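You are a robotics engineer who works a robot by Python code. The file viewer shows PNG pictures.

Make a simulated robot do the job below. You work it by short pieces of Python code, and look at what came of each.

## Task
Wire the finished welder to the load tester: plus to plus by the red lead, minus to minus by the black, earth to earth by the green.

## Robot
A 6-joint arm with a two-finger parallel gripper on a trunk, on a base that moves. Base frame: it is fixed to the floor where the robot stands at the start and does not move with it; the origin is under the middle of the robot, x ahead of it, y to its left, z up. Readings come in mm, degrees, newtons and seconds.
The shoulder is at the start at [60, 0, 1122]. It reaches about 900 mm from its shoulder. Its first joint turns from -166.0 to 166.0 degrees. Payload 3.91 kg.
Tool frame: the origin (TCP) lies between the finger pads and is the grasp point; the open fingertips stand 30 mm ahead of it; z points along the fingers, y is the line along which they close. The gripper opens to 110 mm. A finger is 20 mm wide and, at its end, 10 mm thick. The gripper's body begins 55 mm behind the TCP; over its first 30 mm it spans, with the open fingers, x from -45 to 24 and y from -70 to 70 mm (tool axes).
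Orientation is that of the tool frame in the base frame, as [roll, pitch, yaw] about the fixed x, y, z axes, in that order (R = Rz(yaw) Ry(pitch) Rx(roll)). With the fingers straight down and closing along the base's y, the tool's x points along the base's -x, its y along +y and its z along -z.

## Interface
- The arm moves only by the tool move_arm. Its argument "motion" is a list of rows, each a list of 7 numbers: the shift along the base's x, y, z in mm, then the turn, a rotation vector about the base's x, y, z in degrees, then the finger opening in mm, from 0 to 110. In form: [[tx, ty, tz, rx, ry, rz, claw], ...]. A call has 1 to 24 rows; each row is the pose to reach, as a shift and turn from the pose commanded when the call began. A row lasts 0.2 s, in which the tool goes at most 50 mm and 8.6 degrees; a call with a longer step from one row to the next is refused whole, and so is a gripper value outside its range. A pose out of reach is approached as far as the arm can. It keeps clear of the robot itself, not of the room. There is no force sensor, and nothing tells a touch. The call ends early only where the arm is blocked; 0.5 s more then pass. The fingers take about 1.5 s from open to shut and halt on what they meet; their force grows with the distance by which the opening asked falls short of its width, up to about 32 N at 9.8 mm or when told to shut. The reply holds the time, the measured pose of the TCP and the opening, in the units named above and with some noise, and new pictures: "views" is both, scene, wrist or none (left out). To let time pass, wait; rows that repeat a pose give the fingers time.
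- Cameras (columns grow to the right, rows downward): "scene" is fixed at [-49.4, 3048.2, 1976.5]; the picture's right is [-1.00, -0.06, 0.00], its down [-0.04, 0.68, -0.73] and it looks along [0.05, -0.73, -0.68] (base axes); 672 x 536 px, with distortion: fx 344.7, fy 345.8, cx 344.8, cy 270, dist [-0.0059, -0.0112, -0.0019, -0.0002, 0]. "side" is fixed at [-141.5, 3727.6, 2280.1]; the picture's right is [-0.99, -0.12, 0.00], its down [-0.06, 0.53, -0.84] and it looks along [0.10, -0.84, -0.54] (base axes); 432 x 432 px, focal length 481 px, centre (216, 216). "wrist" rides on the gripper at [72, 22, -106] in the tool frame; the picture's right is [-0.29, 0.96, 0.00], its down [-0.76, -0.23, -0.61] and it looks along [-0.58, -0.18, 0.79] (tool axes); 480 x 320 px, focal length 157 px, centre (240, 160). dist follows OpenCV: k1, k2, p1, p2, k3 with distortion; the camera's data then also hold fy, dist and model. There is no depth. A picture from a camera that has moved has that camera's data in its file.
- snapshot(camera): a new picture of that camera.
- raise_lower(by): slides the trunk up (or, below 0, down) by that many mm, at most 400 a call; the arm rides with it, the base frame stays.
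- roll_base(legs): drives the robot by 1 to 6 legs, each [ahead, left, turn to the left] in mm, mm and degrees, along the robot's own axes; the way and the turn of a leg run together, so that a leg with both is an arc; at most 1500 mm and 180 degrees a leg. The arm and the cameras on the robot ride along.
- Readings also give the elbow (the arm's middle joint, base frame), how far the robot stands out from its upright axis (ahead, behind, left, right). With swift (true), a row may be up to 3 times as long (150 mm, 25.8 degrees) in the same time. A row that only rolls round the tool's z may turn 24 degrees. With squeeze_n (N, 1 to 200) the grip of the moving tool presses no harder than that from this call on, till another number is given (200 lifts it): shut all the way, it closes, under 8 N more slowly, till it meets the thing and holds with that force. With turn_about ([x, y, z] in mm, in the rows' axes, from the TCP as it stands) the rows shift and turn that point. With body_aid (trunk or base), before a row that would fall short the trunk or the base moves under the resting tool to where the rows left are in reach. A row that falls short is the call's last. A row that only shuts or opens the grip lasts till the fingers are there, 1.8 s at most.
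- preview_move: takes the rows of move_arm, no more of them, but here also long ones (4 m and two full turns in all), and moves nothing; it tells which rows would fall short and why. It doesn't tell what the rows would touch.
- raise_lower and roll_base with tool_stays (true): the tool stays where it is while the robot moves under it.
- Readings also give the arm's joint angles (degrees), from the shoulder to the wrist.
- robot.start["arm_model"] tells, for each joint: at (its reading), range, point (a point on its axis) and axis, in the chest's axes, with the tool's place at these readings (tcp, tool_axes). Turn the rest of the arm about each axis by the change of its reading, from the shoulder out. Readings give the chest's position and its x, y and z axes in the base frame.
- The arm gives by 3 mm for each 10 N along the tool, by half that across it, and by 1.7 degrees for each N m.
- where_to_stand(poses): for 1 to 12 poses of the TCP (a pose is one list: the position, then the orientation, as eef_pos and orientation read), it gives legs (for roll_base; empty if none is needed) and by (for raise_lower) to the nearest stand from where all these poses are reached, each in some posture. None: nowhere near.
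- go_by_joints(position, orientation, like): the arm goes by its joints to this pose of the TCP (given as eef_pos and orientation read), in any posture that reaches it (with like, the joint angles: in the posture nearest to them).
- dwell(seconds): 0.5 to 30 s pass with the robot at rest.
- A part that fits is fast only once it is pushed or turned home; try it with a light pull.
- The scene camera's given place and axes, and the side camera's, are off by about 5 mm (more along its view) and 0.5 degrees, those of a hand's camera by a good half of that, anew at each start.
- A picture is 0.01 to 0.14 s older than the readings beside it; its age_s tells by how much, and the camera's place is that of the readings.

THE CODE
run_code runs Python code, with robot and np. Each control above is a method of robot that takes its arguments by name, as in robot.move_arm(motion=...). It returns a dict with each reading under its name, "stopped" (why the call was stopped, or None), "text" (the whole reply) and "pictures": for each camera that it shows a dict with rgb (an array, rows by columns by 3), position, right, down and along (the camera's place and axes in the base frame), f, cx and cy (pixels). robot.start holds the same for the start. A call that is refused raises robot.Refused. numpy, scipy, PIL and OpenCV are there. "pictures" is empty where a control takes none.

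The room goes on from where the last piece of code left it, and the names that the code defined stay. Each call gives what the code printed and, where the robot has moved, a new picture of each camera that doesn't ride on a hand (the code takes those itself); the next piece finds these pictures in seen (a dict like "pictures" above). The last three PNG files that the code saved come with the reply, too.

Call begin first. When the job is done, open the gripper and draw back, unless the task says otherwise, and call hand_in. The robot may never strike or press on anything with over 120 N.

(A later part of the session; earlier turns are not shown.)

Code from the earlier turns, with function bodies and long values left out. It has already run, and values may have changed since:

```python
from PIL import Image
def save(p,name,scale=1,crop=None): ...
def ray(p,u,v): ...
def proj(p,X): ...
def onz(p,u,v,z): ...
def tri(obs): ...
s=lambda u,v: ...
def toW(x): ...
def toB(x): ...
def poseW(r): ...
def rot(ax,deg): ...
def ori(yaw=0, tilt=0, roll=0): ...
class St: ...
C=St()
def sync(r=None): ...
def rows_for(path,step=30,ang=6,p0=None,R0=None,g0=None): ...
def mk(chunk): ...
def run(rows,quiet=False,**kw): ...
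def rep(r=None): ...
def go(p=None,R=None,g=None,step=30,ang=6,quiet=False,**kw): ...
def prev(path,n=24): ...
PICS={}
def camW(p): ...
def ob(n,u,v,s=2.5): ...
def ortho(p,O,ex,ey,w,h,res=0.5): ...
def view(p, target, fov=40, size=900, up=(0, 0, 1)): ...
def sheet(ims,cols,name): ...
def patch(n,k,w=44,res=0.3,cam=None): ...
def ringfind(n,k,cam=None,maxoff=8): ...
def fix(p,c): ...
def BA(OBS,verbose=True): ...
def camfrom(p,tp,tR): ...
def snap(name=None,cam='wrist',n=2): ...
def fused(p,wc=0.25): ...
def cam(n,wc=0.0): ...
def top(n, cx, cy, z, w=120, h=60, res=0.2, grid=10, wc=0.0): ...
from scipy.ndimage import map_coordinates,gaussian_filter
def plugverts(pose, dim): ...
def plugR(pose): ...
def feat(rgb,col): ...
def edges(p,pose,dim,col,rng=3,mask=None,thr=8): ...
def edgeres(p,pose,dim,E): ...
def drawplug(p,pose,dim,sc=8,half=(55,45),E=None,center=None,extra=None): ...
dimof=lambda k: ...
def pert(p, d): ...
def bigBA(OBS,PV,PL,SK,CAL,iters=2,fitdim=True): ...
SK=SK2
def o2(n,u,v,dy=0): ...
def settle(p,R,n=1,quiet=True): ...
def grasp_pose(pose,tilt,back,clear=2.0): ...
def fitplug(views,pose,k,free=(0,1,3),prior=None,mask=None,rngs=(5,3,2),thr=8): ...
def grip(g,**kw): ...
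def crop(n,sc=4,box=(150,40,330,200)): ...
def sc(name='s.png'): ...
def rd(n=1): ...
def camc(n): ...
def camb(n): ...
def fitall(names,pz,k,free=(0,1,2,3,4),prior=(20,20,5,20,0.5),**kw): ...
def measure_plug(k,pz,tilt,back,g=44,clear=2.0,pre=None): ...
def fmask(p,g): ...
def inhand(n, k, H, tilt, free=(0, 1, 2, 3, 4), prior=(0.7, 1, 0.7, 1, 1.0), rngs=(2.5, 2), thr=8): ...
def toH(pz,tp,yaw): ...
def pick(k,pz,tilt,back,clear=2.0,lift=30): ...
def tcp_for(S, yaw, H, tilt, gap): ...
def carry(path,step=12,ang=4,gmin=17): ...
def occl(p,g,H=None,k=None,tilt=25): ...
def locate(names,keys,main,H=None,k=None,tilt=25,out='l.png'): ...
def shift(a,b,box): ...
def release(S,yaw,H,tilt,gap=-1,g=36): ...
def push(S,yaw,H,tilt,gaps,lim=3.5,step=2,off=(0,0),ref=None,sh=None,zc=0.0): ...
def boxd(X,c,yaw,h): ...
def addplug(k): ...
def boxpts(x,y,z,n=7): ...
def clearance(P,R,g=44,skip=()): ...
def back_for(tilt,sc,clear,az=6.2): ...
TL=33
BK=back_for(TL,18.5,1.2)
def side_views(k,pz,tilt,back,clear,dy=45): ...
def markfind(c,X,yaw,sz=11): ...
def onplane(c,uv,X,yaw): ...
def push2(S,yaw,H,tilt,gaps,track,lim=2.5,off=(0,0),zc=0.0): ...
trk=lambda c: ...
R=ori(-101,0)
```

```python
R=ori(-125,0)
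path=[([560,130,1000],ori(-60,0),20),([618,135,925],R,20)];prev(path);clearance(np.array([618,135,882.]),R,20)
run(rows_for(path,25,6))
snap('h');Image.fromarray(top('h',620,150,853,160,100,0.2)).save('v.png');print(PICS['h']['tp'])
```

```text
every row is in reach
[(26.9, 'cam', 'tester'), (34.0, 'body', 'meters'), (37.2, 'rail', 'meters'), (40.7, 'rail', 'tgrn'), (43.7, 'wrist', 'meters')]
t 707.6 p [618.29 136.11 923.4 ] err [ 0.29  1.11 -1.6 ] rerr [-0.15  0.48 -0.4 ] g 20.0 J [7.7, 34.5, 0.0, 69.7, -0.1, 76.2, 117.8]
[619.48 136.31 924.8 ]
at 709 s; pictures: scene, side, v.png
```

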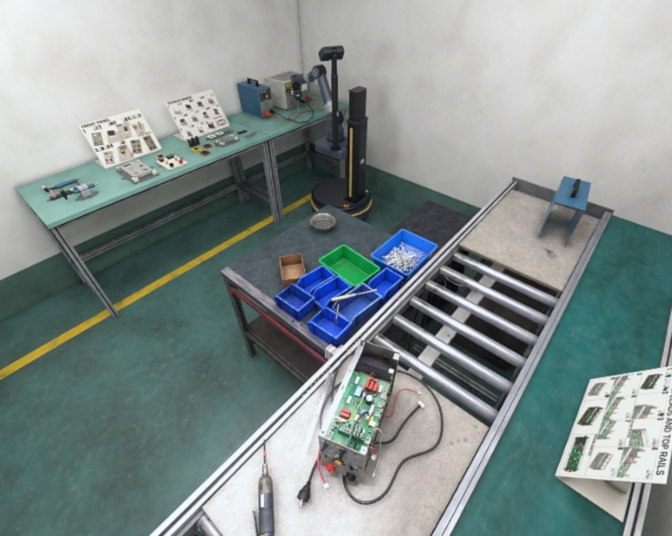

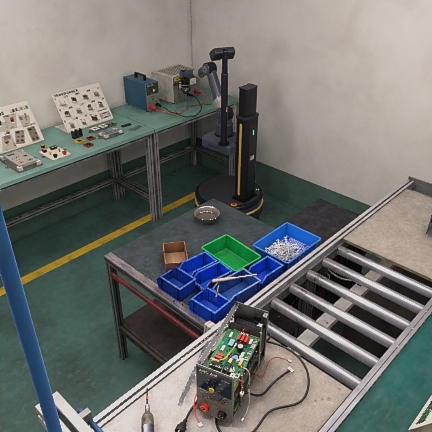

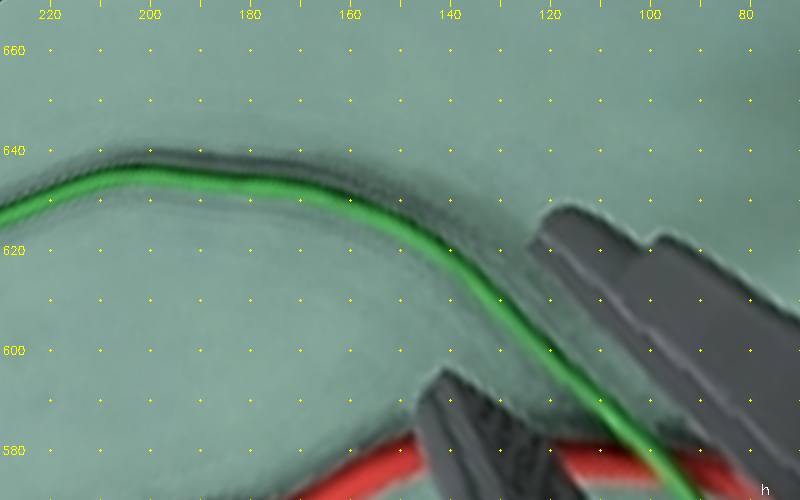

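```python
go([618.5,140,890],ori(-128,0),step=8);go([618.5,140,882.6],step=3)
grip(0,squeeze_n=14)
carry([([600,150,905],ori(-120,0)),([530,200,910],ori(-95,0)),([512,280,900],ori(-90,0)),([508,340,895],ori(-90,0))],step=7,gmin=2)
sc()
```

```text
t 709.8 p [620.37 140.9  888.9 ] err [ 1.87  0.9  -1.1 ] rerr [-0.22  0.04  0.1 ] g 20.0 J [7.1, 36.5, 0.0, 73.1, -0.3, 70.5, 121.1]
t 710.9 p [618.52 140.61 881.4 ] err [ 0.02  0.61 -1.2 ] rerr [-0.14 -0.02  0.1 ] g 20.0 J [7.0, 36.9, 0.0, 73.6, -0.3, 69.4, 121.1]
t 712.5 p [619.35 140.09 879.7 ] err [ 0.85  0.09 -2.9 ] rerr [-0.32  0.25  0.1 ] g 3.5 J [7.0, 37.0, 0.0, 73.6, -0.3, 69.5, 121.1]
t 722.2 p [508.71 340.24 893.5 ] err [ 0.71  0.24 -1.5 ] rerr [-0.3  0.3 -0.1] g 3.3 J [-19.8, 23.7, 0.0, 91.5, -0.2, 65.0, 110.2]
at 722 s; pictures: scene, side, s.png
```

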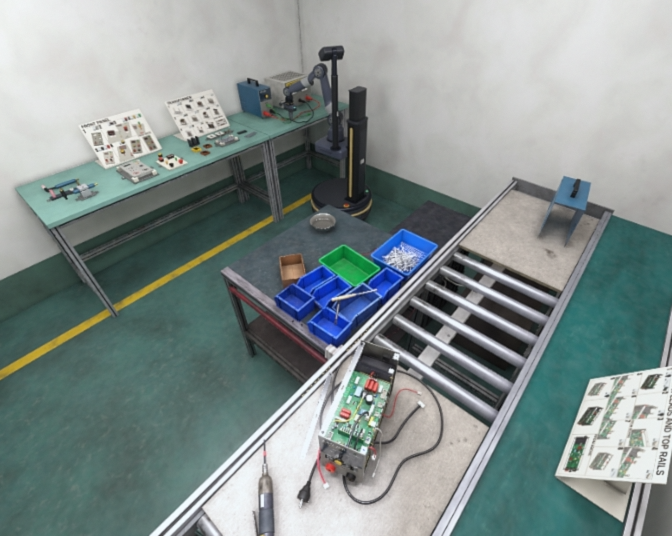

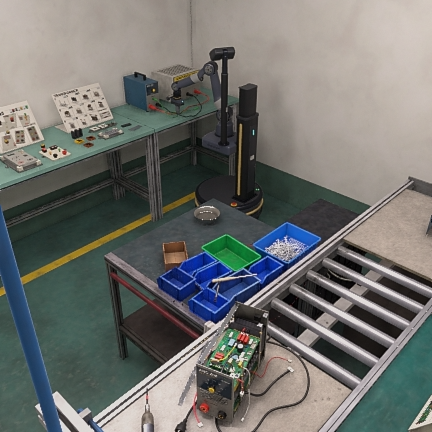

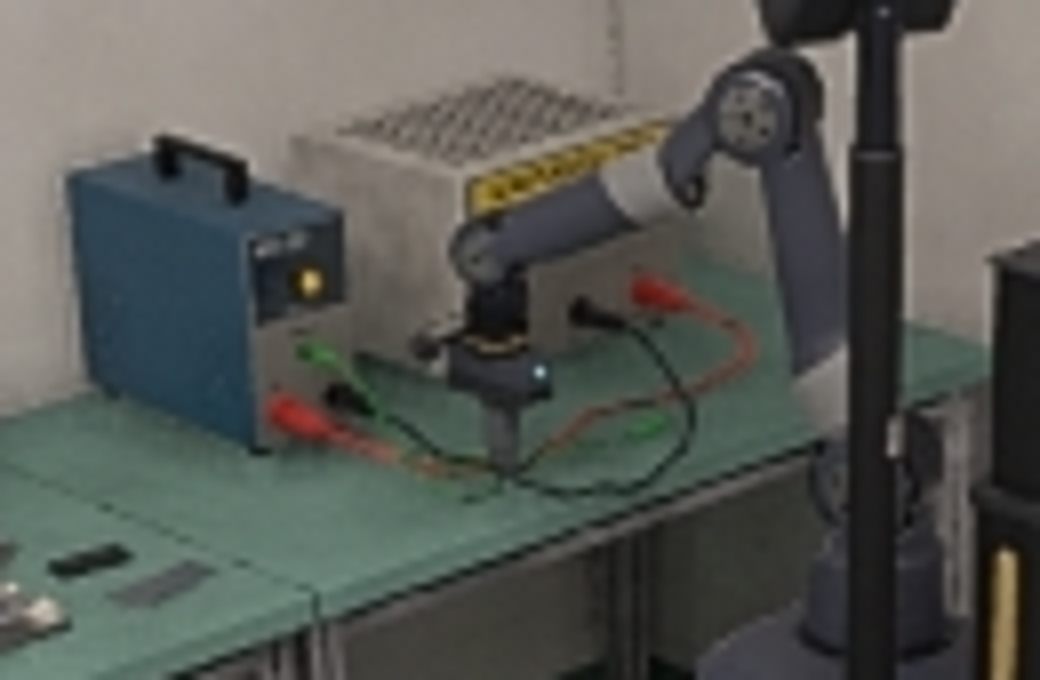

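```python
grip(14,squeeze_n=200)
go(C.p+[0,0,70],step=10)
go([500,330,1100],ori(0,0),110,step=25);snap('d2')
go([520,100,1050],ori(0,0),step=25);snap('d1')
sheet([top(n,560,220,853,900,400,0.8,50) for n in ['d1','d2']],1,'map.png')
```

```text
t 723.7 p [508.21 340.26 893.6 ] err [ 0.21  0.26 -1.4 ] rerr [-0.2  0.2 -0.1] g 14.3 J [-19.8, 23.6, 0.0, 91.6, -0.2, 65.0, 110.2]
t 725.5 p [507.85 341.34 963.5 ] err [-0.15  1.34 -1.5 ] rerr [-0.3  0.1 -0.2] g 14.4 J [-19.9, 18.9, 0.0, 84.8, -0.2, 76.5, 110.2]
t 728.8 p [ 499.27  331.7  1099.1 ] err [-0.73  1.7  -0.9 ] rerr [ 0.  -0.4  0. ] g 109.7 J [-18.8, 14.1, 0.0, 67.3, -0.1, 98.2, 18.9]
t 732.4 p [ 520.46  101.25 1049.3 ] err [ 0.46  1.25 -0.7 ] rerr [-0.  -0.2 -0.1] g 109.7 J [14.4, 16.0, 0.0, 73.6, 0.1, 90.0, -14.2]
at 733 s; pictures: scene, side, map.png
```

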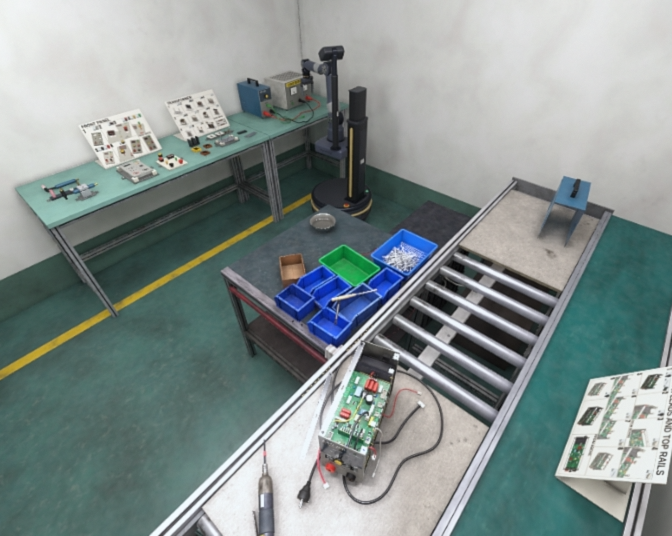

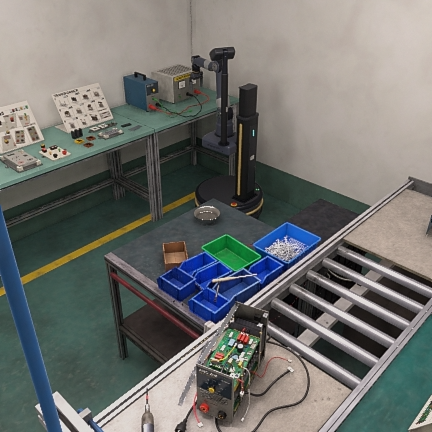

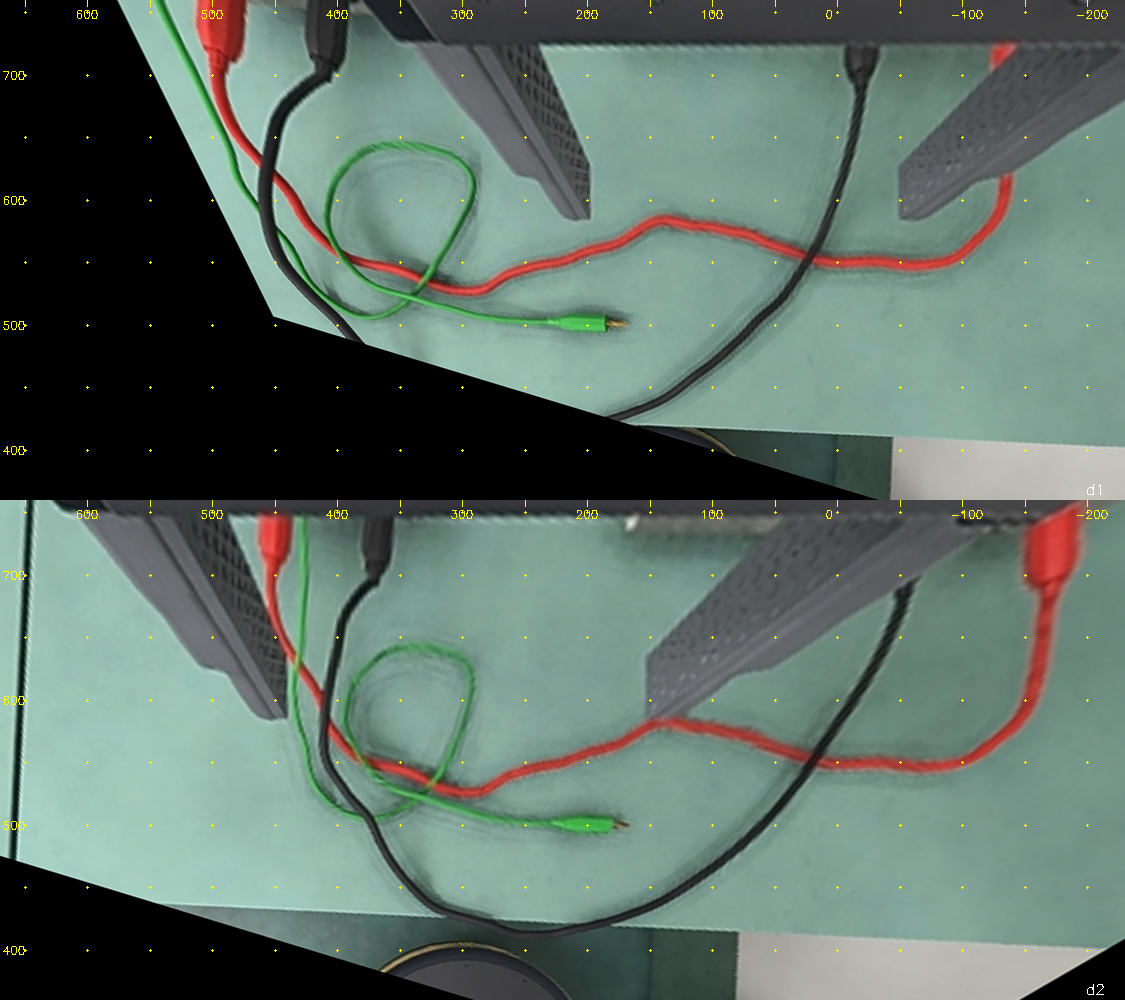

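```python
pz,EE=fitplug([camb('d1'),camb('d2')],[501,185,856.5,-90,0],'gR')
P,R=grasp_pose(pz,TL,BK,1.3);prev([([500,170,1000],ori(-55,25),32),(P+[0,0,50],R,32),(P,R,32)])
pz=measure_plug('gR',pz,TL,BK,g=32,clear=1.3,pre=[([500,170,1000],ori(-55,25),32)]);rep()
pz=side_views('gR',pz,TL,BK,1.3,dy=40)
```

```text
gR fit [498.53 183.71 856.5  -92.32   0.  ] n [16, 9] rms 0.14
every row is in reach
gR fit [499.33 182.86 856.5  -92.05   0.  ] n [34] rms 0.08
gR fit [499.47 183.3  856.64 -92.13  -0.  ] n [35, 34, 18] rms 0.23
bias [ 1.34  1.99 -0.69]
t 742.9 p [501.43 210.48 907.1 ] err [ 1.16  1.31 -1.21] rerr [-0.01 -0.17  0.36] g 32.0 J [-17.4, 23.8, 0.0, 95.4, -32.2, 75.4, 121.8]
gR fit [499.45 183.27 856.51 -92.32  -0.01] n [34, 34, 18, 26, 27, 18] rms 0.28
gR fit [499.24 182.9  856.51 -92.32  -0.01] n [35] rms 0.09
gR fit [499.44 183.63 856.51 -92.32  -0.01] n [34] rms 0.12
gR fit [499.58 182.72 856.51 -92.32  -0.01] n [18] rms 0.12
gR fit [499.69 184.07 856.51 -92.32  -0.01] n [26] rms 0.3
gR fit [499.48 183.01 856.51 -92.32  -0.01] n [27] rms 0.12
gR fit [499.69 182.99 856.51 -92.32  -0.01] n [18] rms 0.11
at 751 s; pictures: scene, side, v.png
```

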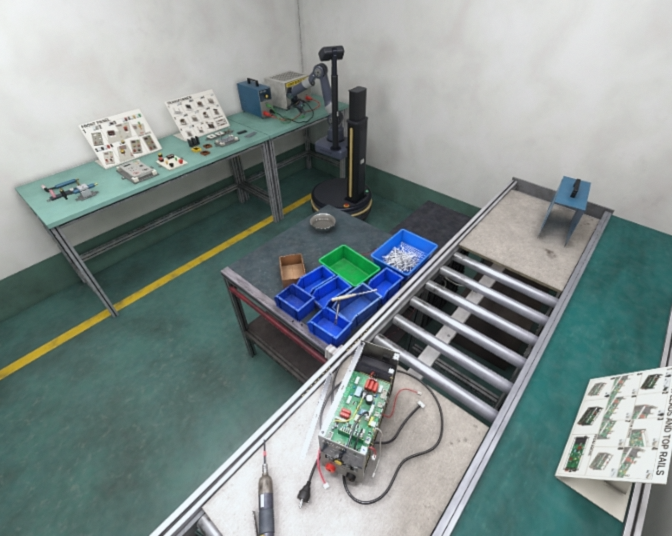

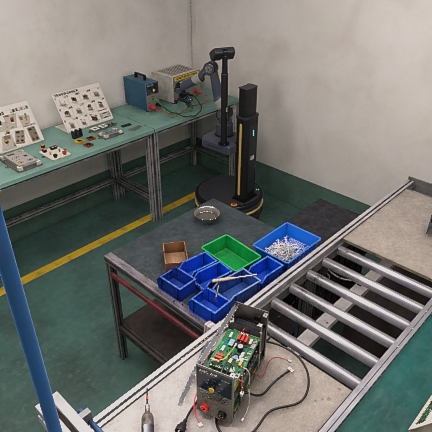

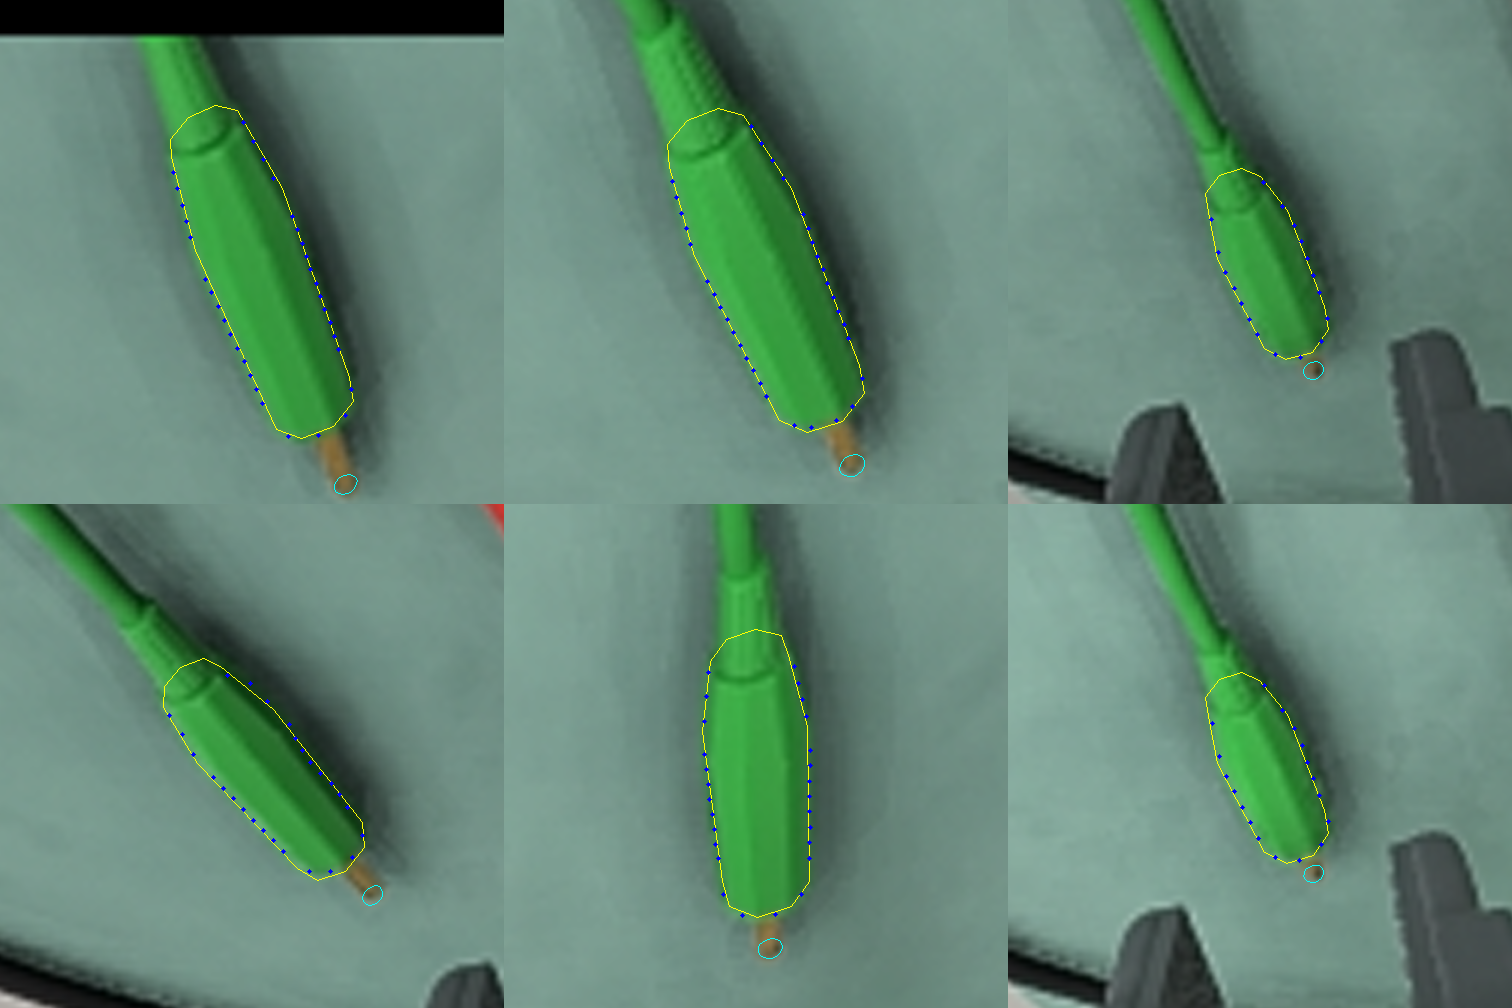

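```python
pz[4]=0
H=pick('gR',pz,TL,BK,clear=1.3,lift=25);Hg=H.copy()
H=np.array([26.4,0,-25.5,0,-0.1])
P,R=tcp_for(SK['tgrn'],-0.15,H,TL,35);print(P)
carry([([520,190,935],ori(-60,TL)),([560,170,945],ori(-25,TL)),([610,165,945],R),(P+[0,60,10],R)],gmin=10)
snap('s0');go(P+[0,-36,8],step=8,quiet=True);snap('s1');go(P+[-25,-42,0],step=8,quiet=True);snap('s2');go(P+[-15,0,0],step=8);go(P+[10,0,0],step=2);snap('s3')
obs=[(camb(n),*ringfind(n,'tgrn',camb(n),4.5)[0]) for n in ['s0','s1','s2']]
S,e=tri(obs);print(S-SK['tgrn'],e)
H2,im=inhand('s3','gR',H,TL)
sheet([crop(n,3,(150,20,350,200)) for n in ['s0','s1','s2','s3']],2,'v2.png')
sheet([crop(n,10,(215,95,265,150)) for n in ['g2','s1','s3']],3,'v3.png')
```

```text
expected [ 26.31  -0.   -25.39   0.     0.  ]
gR fit [ 26.43   0.43 -25.27   0.48  -0.09] n [16] rms 0.27
t 754.6 p [501.21 210.45 882.7 ] err [ 0.69  0.88 -0.61] rerr [-0.3   0.1  -0.14] g 11.8 J [-17.4, 26.4, 0.0, 96.8, -32.7, 72.4, 124.4]
gR fit [ 26.33   0.04 -25.4    0.89  -0.08] n [9] rms 0.33
t 757.0 p [500.57 210.14 906.9 ] err [ 0.05  0.57 -1.41] rerr [-0.3   0.1  -0.14] g 11.8 J [-17.5, 24.1, 0.0, 95.0, -32.0, 75.9, 122.1]
gR fit [ 26.36   0.47 -25.43   1.51  -0.27] n [9] rms 0.36
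[649.84 104.46 932.52]
t 765.6 p [649.85 166.93 941.4 ] err [ 0.02  2.47 -1.12] rerr [ 0.08 -0.3  -0.3 ] g 11.8 J [5.1, 23.3, 0.0, 89.5, 4.8, 33.8, -7.8]
t 774.6 p [635.82 105.48 931.8 ] err [ 0.98  1.02 -0.72] rerr [-0.17  0.   -0.26] g 11.8 J [13.6, 23.4, 0.0, 91.1, 12.8, 33.6, -21.9]
t 777.4 p [660.92 104.92 931.5 ] err [ 1.08  0.46 -1.02] rerr [-0.08  0.   -0.1 ] g 11.8 J [12.8, 26.7, 0.0, 86.4, 11.6, 34.9, -20.1]
[ 0.44 -0.85 -1.02] [array([0. , 0.1]), array([ 0. , -0.1]), array([-0. , -0.1])]
gR fit [ 26.16   0.42 -25.75   0.62   0.22] n [9] rms 0.42
at 778 s; pictures: scene, side, v.png, v2.png, v3.png
```

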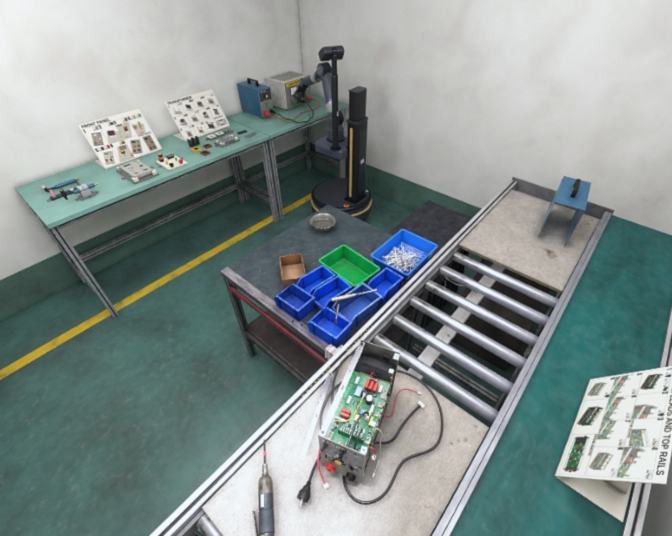

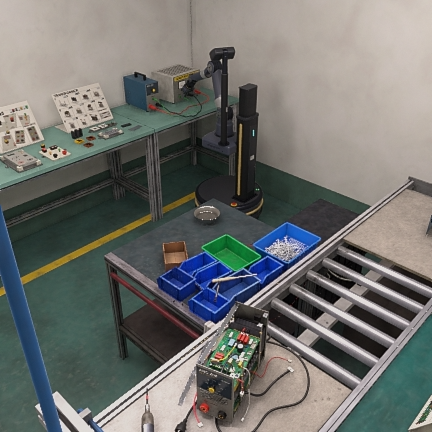

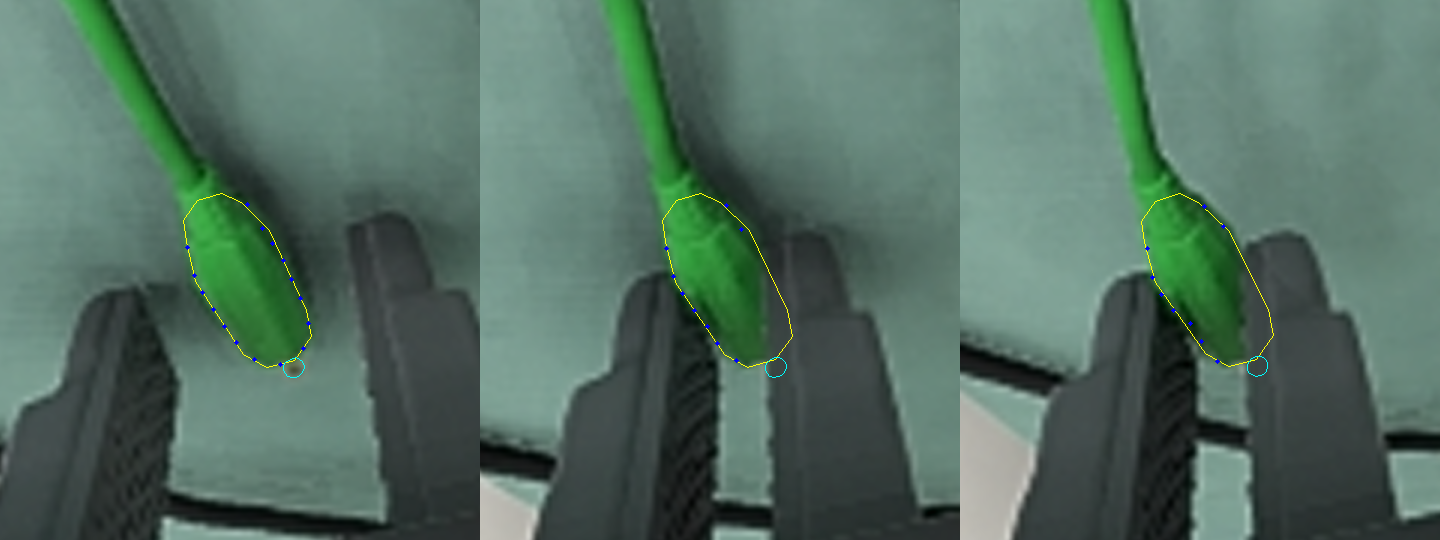

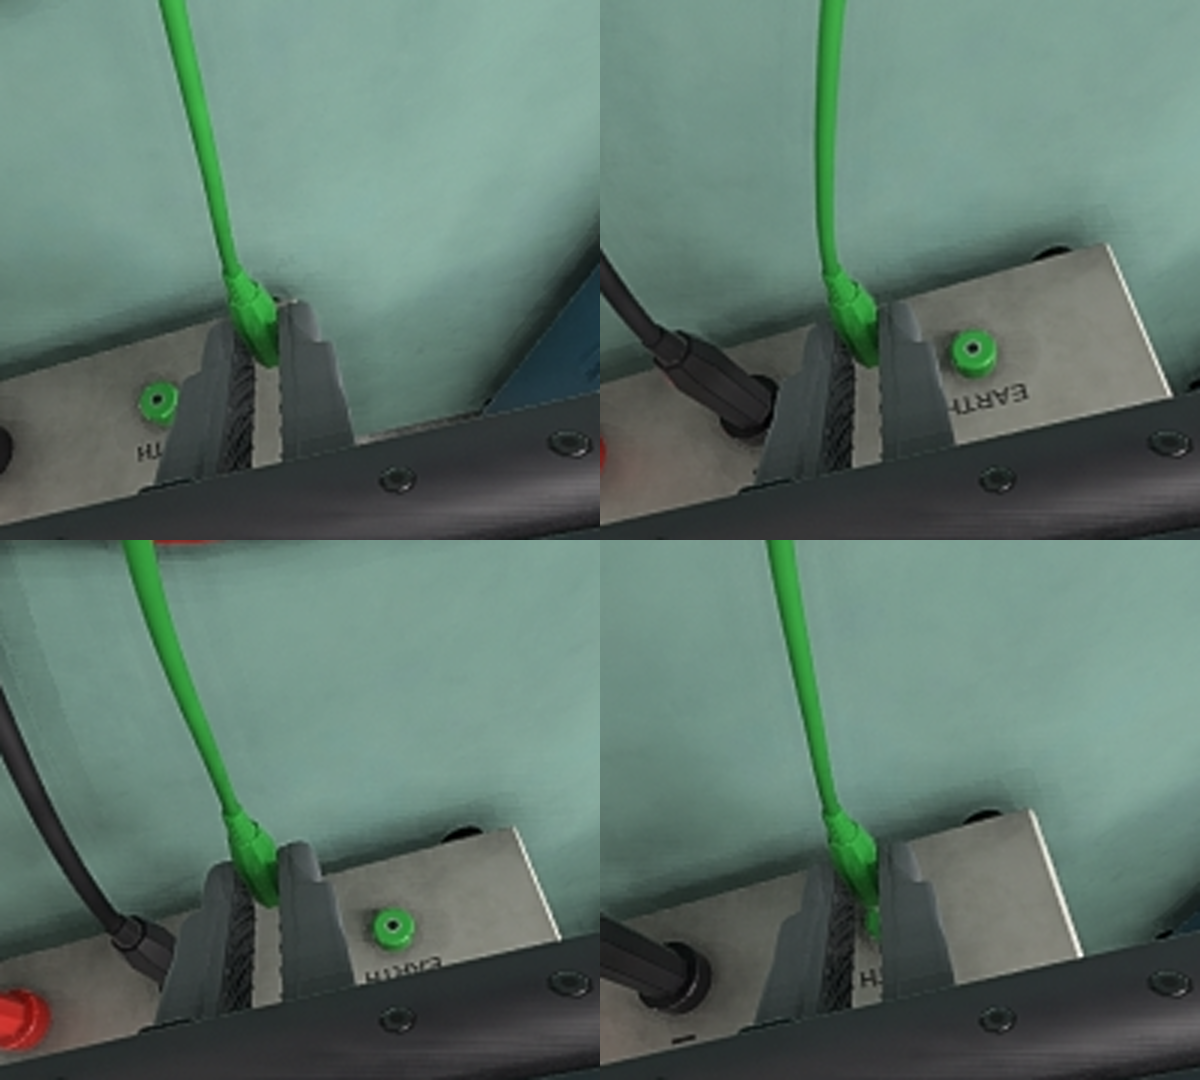

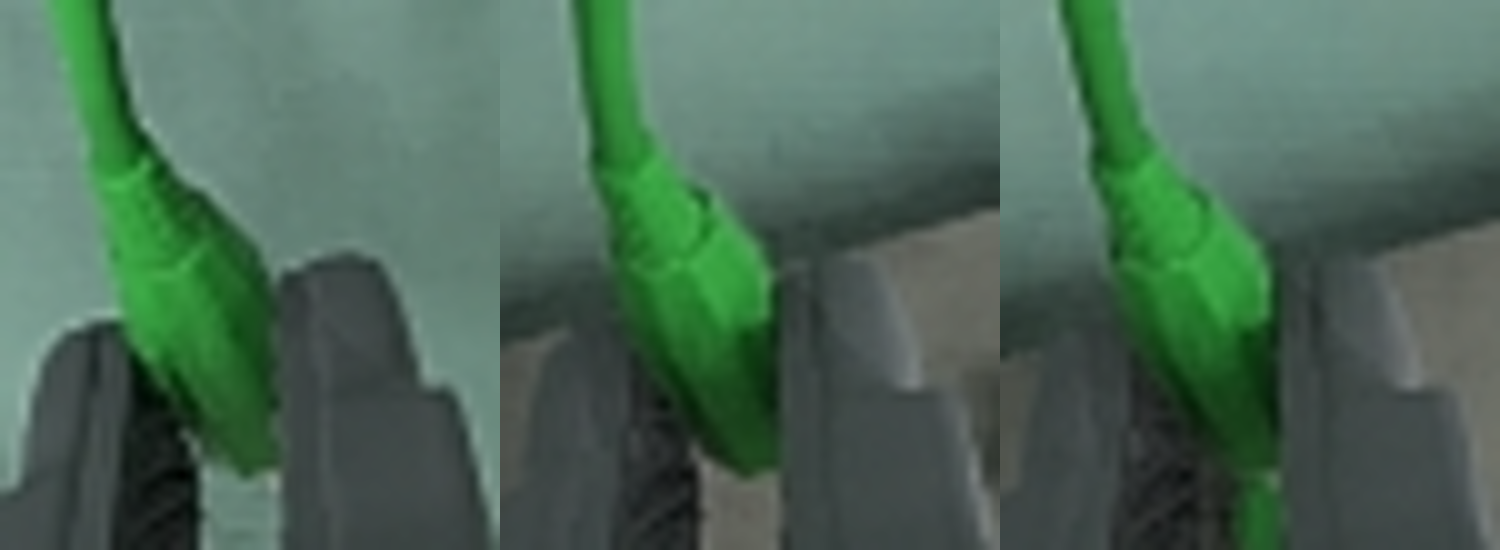

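```python
Rz=rot('z',-0.15)
def cornerfind(c,X,yaw=-0.15):
    ex=-rot('z',yaw)[:,1];res=0.1
    m=ortho(c,X+ex*0+[0,0,20],ex,[0,0,-1],14,20,res).astype(np.float32).mean(2).mean(0)
    gr=np.gradient(gaussian_filter(m,3));dx=(gr.argmin()+.5)*res-7
    m=ortho(c,X+ex*24,ex,[0,0,-1],12,14,res).astype(np.float32).mean(2).mean(1)
    gr=np.gradient(gaussian_filter(m,3));dz=(gr.argmin()+.5)*res-7
    return proj(c,X+dx*ex+dz*np.array([0,0,-1.]))
COR=np.array([726.3,170,862.])
for it in range(2): COR=onplane(camb('s1'),cornerfind(camb('s1'),COR),COR,-0.15)
print(COR)
for n in ['s1','s2','s3']:
    c=camb(n)
    print(n,'corner',Rz.T@(onplane(c,cornerfind(c,COR),COR,-0.15)-COR),'ring',Rz.T@(onplane(c,ringfind(n,'tgrn',c,4.5)[0],S,-0.15)-S))
sheet([ortho(camb(n),COR+[0,-10,10],-Rz[:,1],[0,0,-1],50,50,0.125) for n in ['s1','s2','s3']],3,'v.png')
```

```text
[726.3 170.9 863.3]
s1 corner [ 0.    0.05 -0.05] ring [ 0.   -0.07  0.05]
s2 corner [ 0.   -0.15  0.05] ring [0.   0.04 0.1 ]
s3 corner [-0.   -0.15  0.55] ring [-0.   -0.26 -2.75]
at 778 s; pictures: v.png
```

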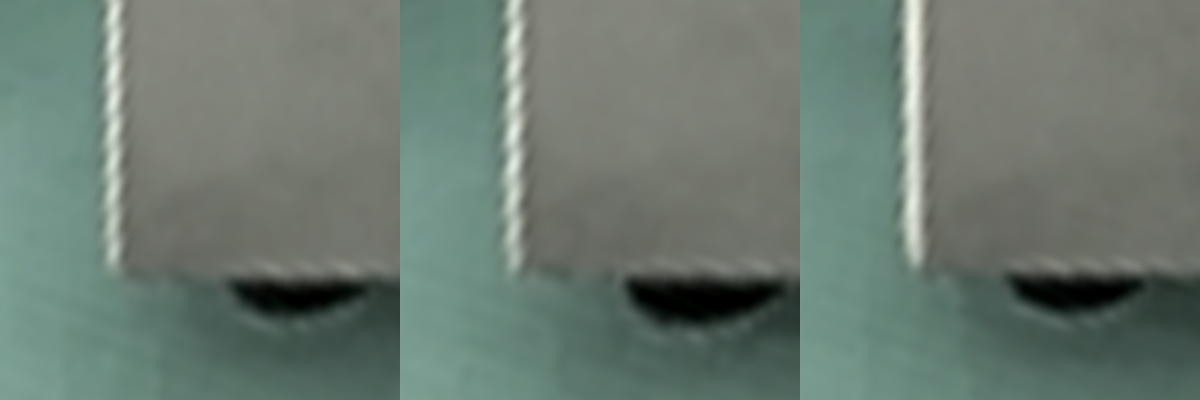

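```python
S=S+Rz@[0,0.1,0.45];C3=COR+Rz@[0,-0.1,0.45]
def trk(c):
    c0=camb(max((n for n in PICS if n.startswith('i') and PICS[n]['rgb'] is c['rgb']),default='s3'))
    return C3,cornerfind(c0,C3)
push2(S,-0.15,H,TL,[21,18,16,14.5,13,11,9],trk,lim=2.5)
```

```text
gap 21 read 19.8 err [1.25 1.18 0.19] g 11.8 vis gap 21.07 side -0.17 [293.23 106.7 ]
gap 18 read 16.8 err [ 1.2   1.19 -0.41] g 11.8 vis gap 18.37 side -0.15 [293.37 105.36]
gap 16 read 15.4 err [ 0.59  0.75 -0.16] g 11.8 vis gap 15.50 side -0.52 [293.85 103.82]
gap 14.5 read 13.1 err [ 1.38  0.85 -0.26] g 11.8 vis gap 14.72 side -0.21 [293.64 103.49]
gap 13 read 11.6 err [1.45 2.28 0.14] g 11.8 vis gap 12.79 side 0.31 [293.33 102.6 ]
gap 11 read 11.5 err [-0.49  0.93  0.84] g 11.8 vis gap 11.49 side 0.32 [293.4  101.92]
gap 9 read 9.8 err [-0.77  1.43  0.44] g 11.8 vis gap 10.61 side 0.22 [293.54 101.42]
at 787 s; pictures: scene, side, v.png
```

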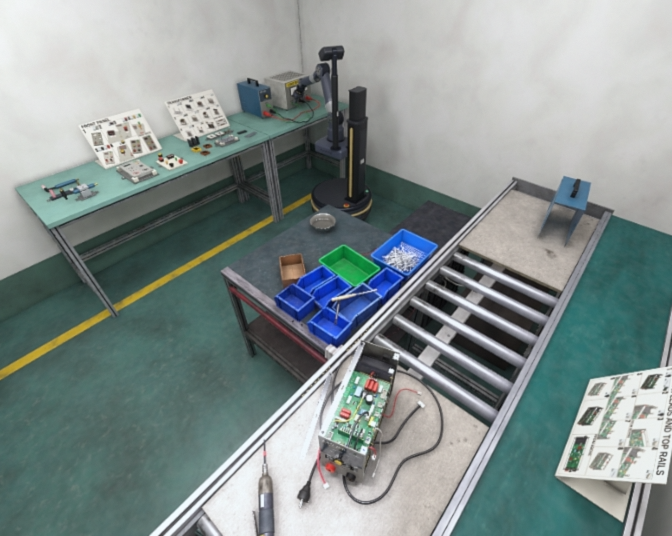

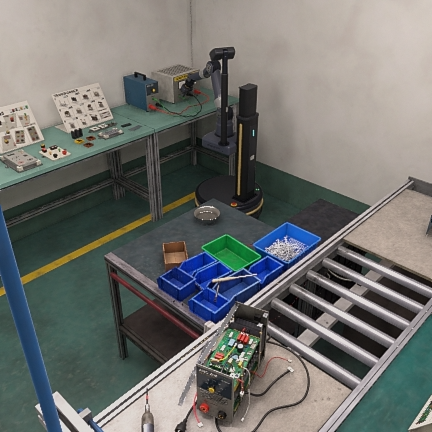

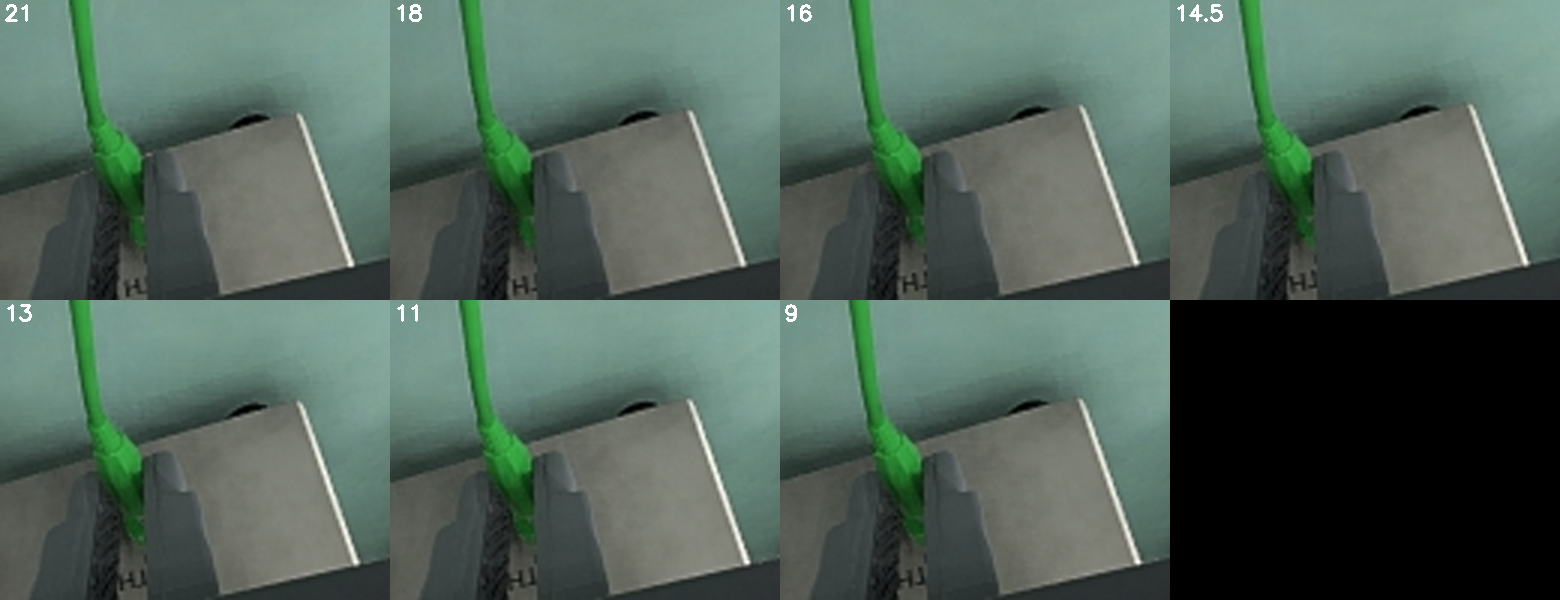

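```python
push2(S,-0.15,H,TL,[7,5,3,1.5,0,-1.5,-3,-4.5],trk,lim=5.3,zc=0.2,off=(0.2,0))
sheet([crop(n,8,(215,95,265,150)) for n in ['i21','i3','i0','i-3'] if n in PICS],4,'v2.png')
```

```text
gap 7 read 7.1 err [-0.13  0.72  0.29] g 11.8 vis gap 7.76 side 0.24 [293.7   99.87]
gap 5 read 5.7 err [-0.69  0.56 -0.11] g 11.8 vis gap 6.37 side 0.27 [293.77  99.1 ]
gap 3 read 4.7 err [-1.74  1.02  0.96] g 11.8 vis gap 5.62 side 0.22 [293.86  98.67]
gap 1.5 read 3.8 err [-2.28  1.67  1.96] g 11.8 vis gap 5.40 side 0.16 [293.93  98.53]
gap 0 read 3.1 err [-3.09  1.71  1.87] g 11.8 vis gap 4.50 side 0.19 [293.96  98.02]
gap -1.5 read 0.8 err [-2.34  1.79  1.79] g 11.8 vis gap 2.16 side 0.11 [294.2   96.65]
gap -3 read -0.1 err [-2.93  1.5   2.37] g 11.8 vis gap 1.21 side 0.15 [294.23  96.1 ]
gap -4.5 read -0.9 err [-3.64  1.32  0.83] g 11.8 vis gap -0.05 side 0.17 [294.3   95.35]
at 796 s; pictures: scene, side, v.png, v2.png
```

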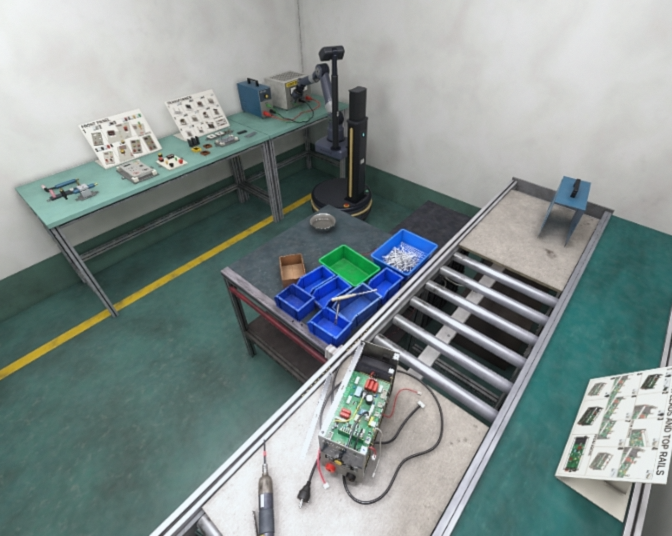

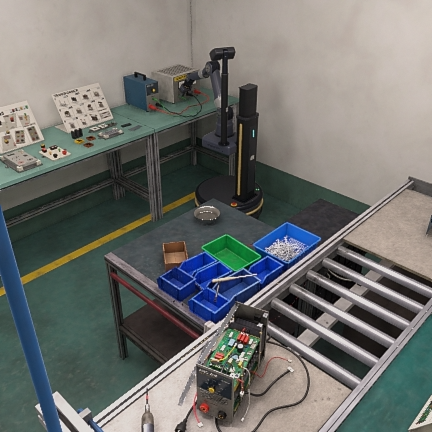

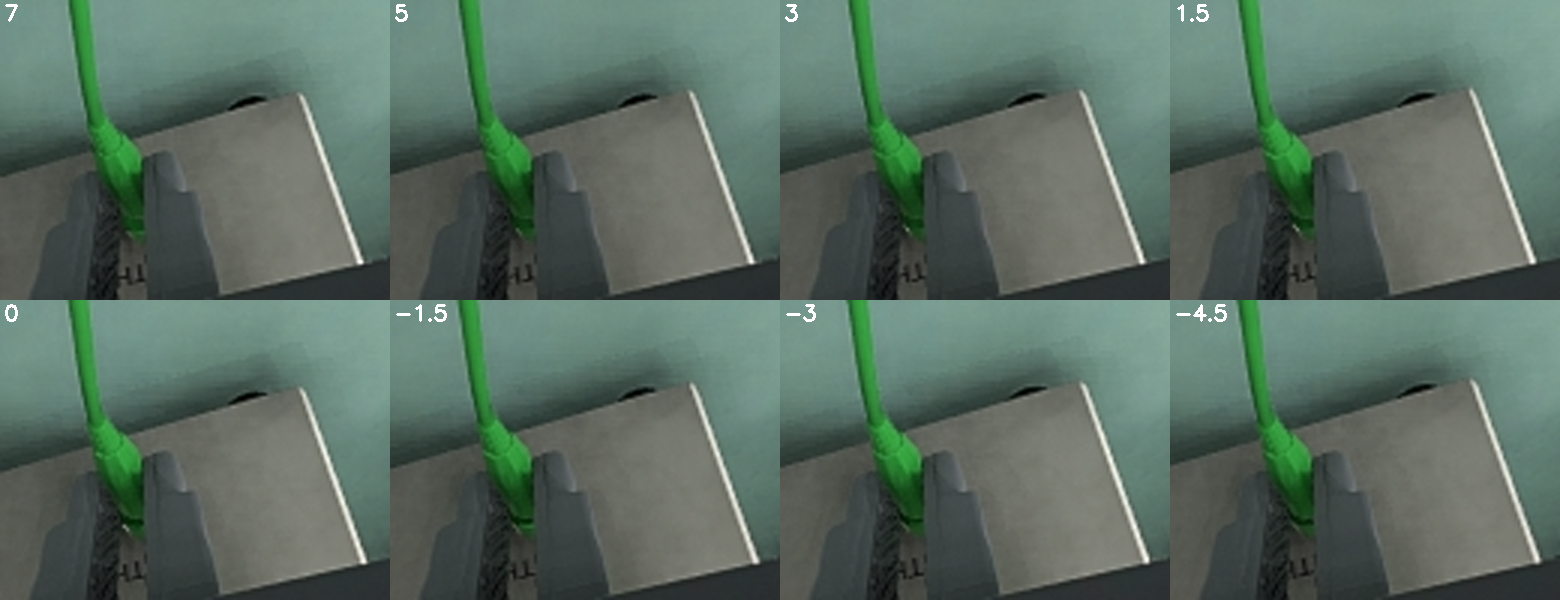

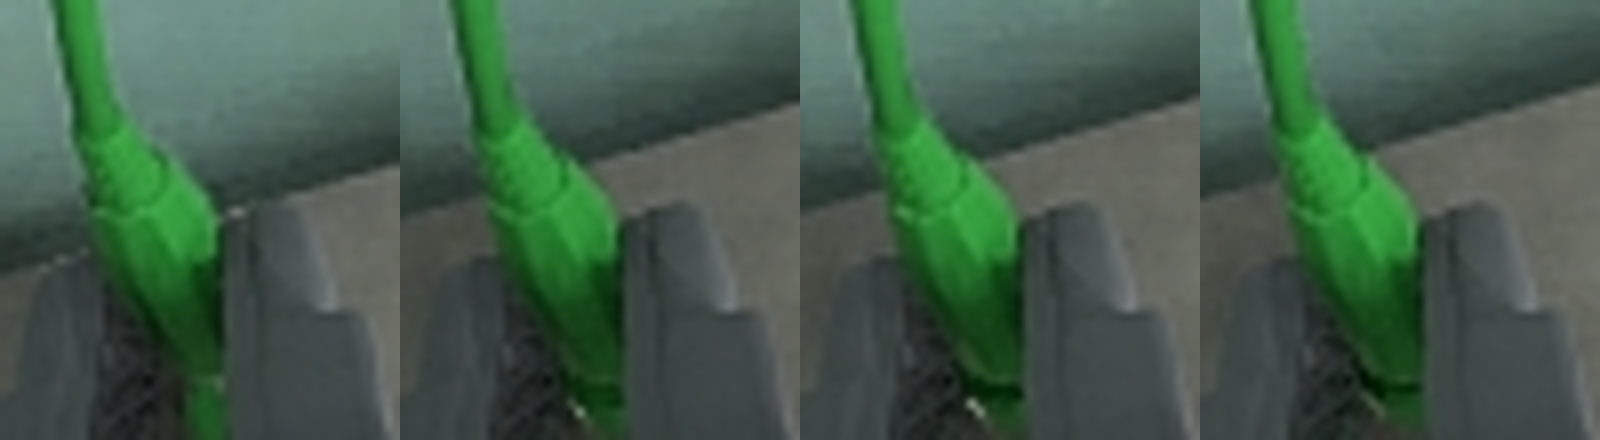

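```python
push2(S,-0.15,H,TL,[-5.5,-6.5],trk,lim=7,off=(0.2,-1.0))
push2(S,-0.15,H,TL,[-3,-0.5,0.8],trk,lim=8,off=(0.2,0))
```

```text
gap -5.5 read -0.9 err [-4.64  1.32  1.39] g 11.8 vis gap 0.08 side 0.14 [294.31  95.42]
gap -6.5 read -1.2 err [-5.27  0.96  1.89] g 11.8 vis gap 0.14 side 0.14 [294.31  95.45]
gap -3 read -1.1 err [-1.89  1.3   0.29] g 11.8 vis gap 0.09 side 0.06 [294.38  95.4 ]
gap -0.5 read -1.3 err [ 0.79  1.31 -0.61] g 11.8 vis gap -0.17 side 0.16 [294.32  95.27]
gap 0.8 read -0.7 err [ 1.49  1.74 -1.31] g 11.8 vis gap -0.44 side 0.21 [294.29  95.12]
at 801 s; pictures: scene, side, v.png
```

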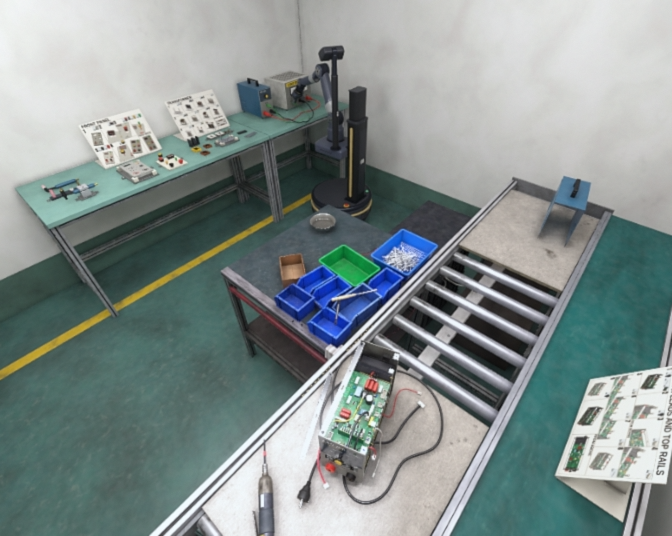

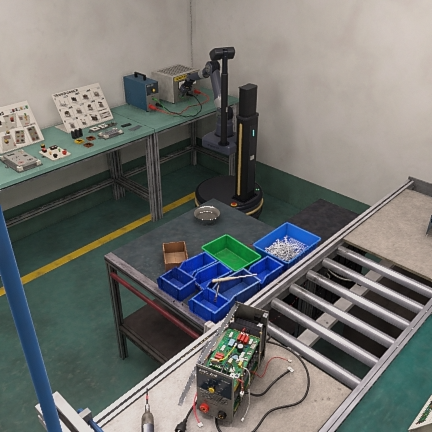

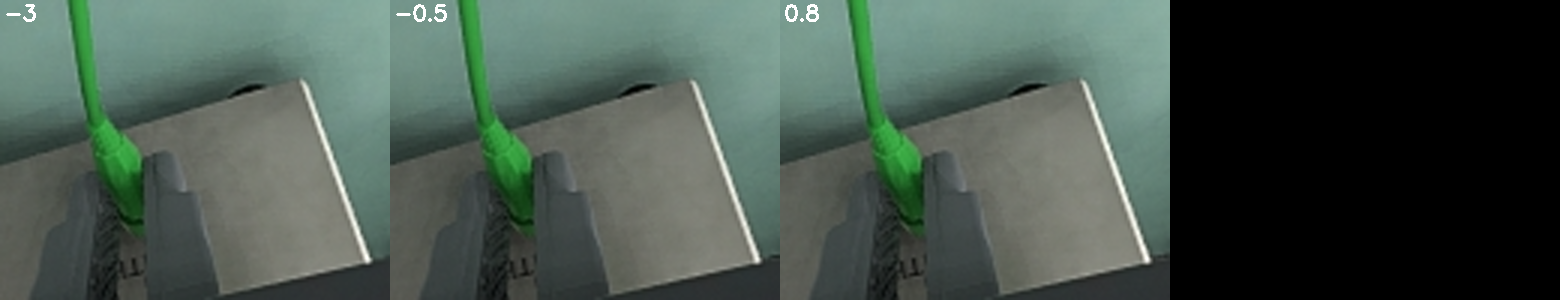

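```python
release(S,-0.15,H,TL,gap=-0.5,g=28);addplug('tgrn')
go([610,100,1010],ori(-30,10),110,step=15)
views={'f1':([635,50,985],ori(-90,0)),'f2':([635,-80,985],ori(-90,0)),'f3':([640,400,1030],ori(-90,0))}
for n,(p,R) in views.items(): clearance(np.array(p,float),R,110)
```

```text
t 801.7 p [686.   104.58 929.5 ] err [ 0.22  0.97 -2.45] rerr [-0.17 -0.2  -0.16] g 11.8 J [12.1, 30.2, 0.0, 81.3, 10.7, 36.1, -18.6]
t 803.2 p [685.99 105.67 930.5 ] err [ 0.21  2.05 -1.45] rerr [-0.17 -0.2  -0.16] g 16.9 J [12.2, 30.3, 0.0, 81.2, 10.7, 36.2, -18.7]
t 804.5 p [685.99 105.31 930.9 ] err [ 0.22  1.69 -1.05] rerr [-0.17 -0.1  -0.16] g 27.8 J [12.2, 30.3, 0.0, 81.1, 10.7, 36.3, -18.7]
t 806.2 p [658.7  104.99 974.2 ] err [-0.23  1.32 -1.26] rerr [-0.17 -0.2  -0.16] g 27.8 J [12.9, 23.8, 0.0, 82.6, 10.1, 41.4, -18.2]
t 808.1 p [ 609.9   102.95 1008.2 ] err [-0.1   2.95 -1.8 ] rerr [-0.1  -0.17 -0.4 ] g 109.8 J [10.3, 25.3, 0.0, 69.0, -3.6, 76.0, 20.7]
[(10.0, 'fing', 'meters'), (23.0, 'fing', 'tester'), (23.0, 'rail', 'meters'), (35.5, 'body', 'meters'), (36.0, 'body', 'tester')]
[(10.0, 'fing', 'meters'), (23.0, 'fing', 'tester'), (23.0, 'rail', 'meters'), (34.0, 'fing', 'tred'), (35.5, 'body', 'meters')]
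[(10.2, 'fing', 'knob'), (33.9, 'fing', 'welder'), (34.8, 'fing', 'plug_wgrn'), (36.9, 'fing', 'wgrn'), (43.8, 'rail', 'welder')]
at 808 s; pictures: scene, side
```

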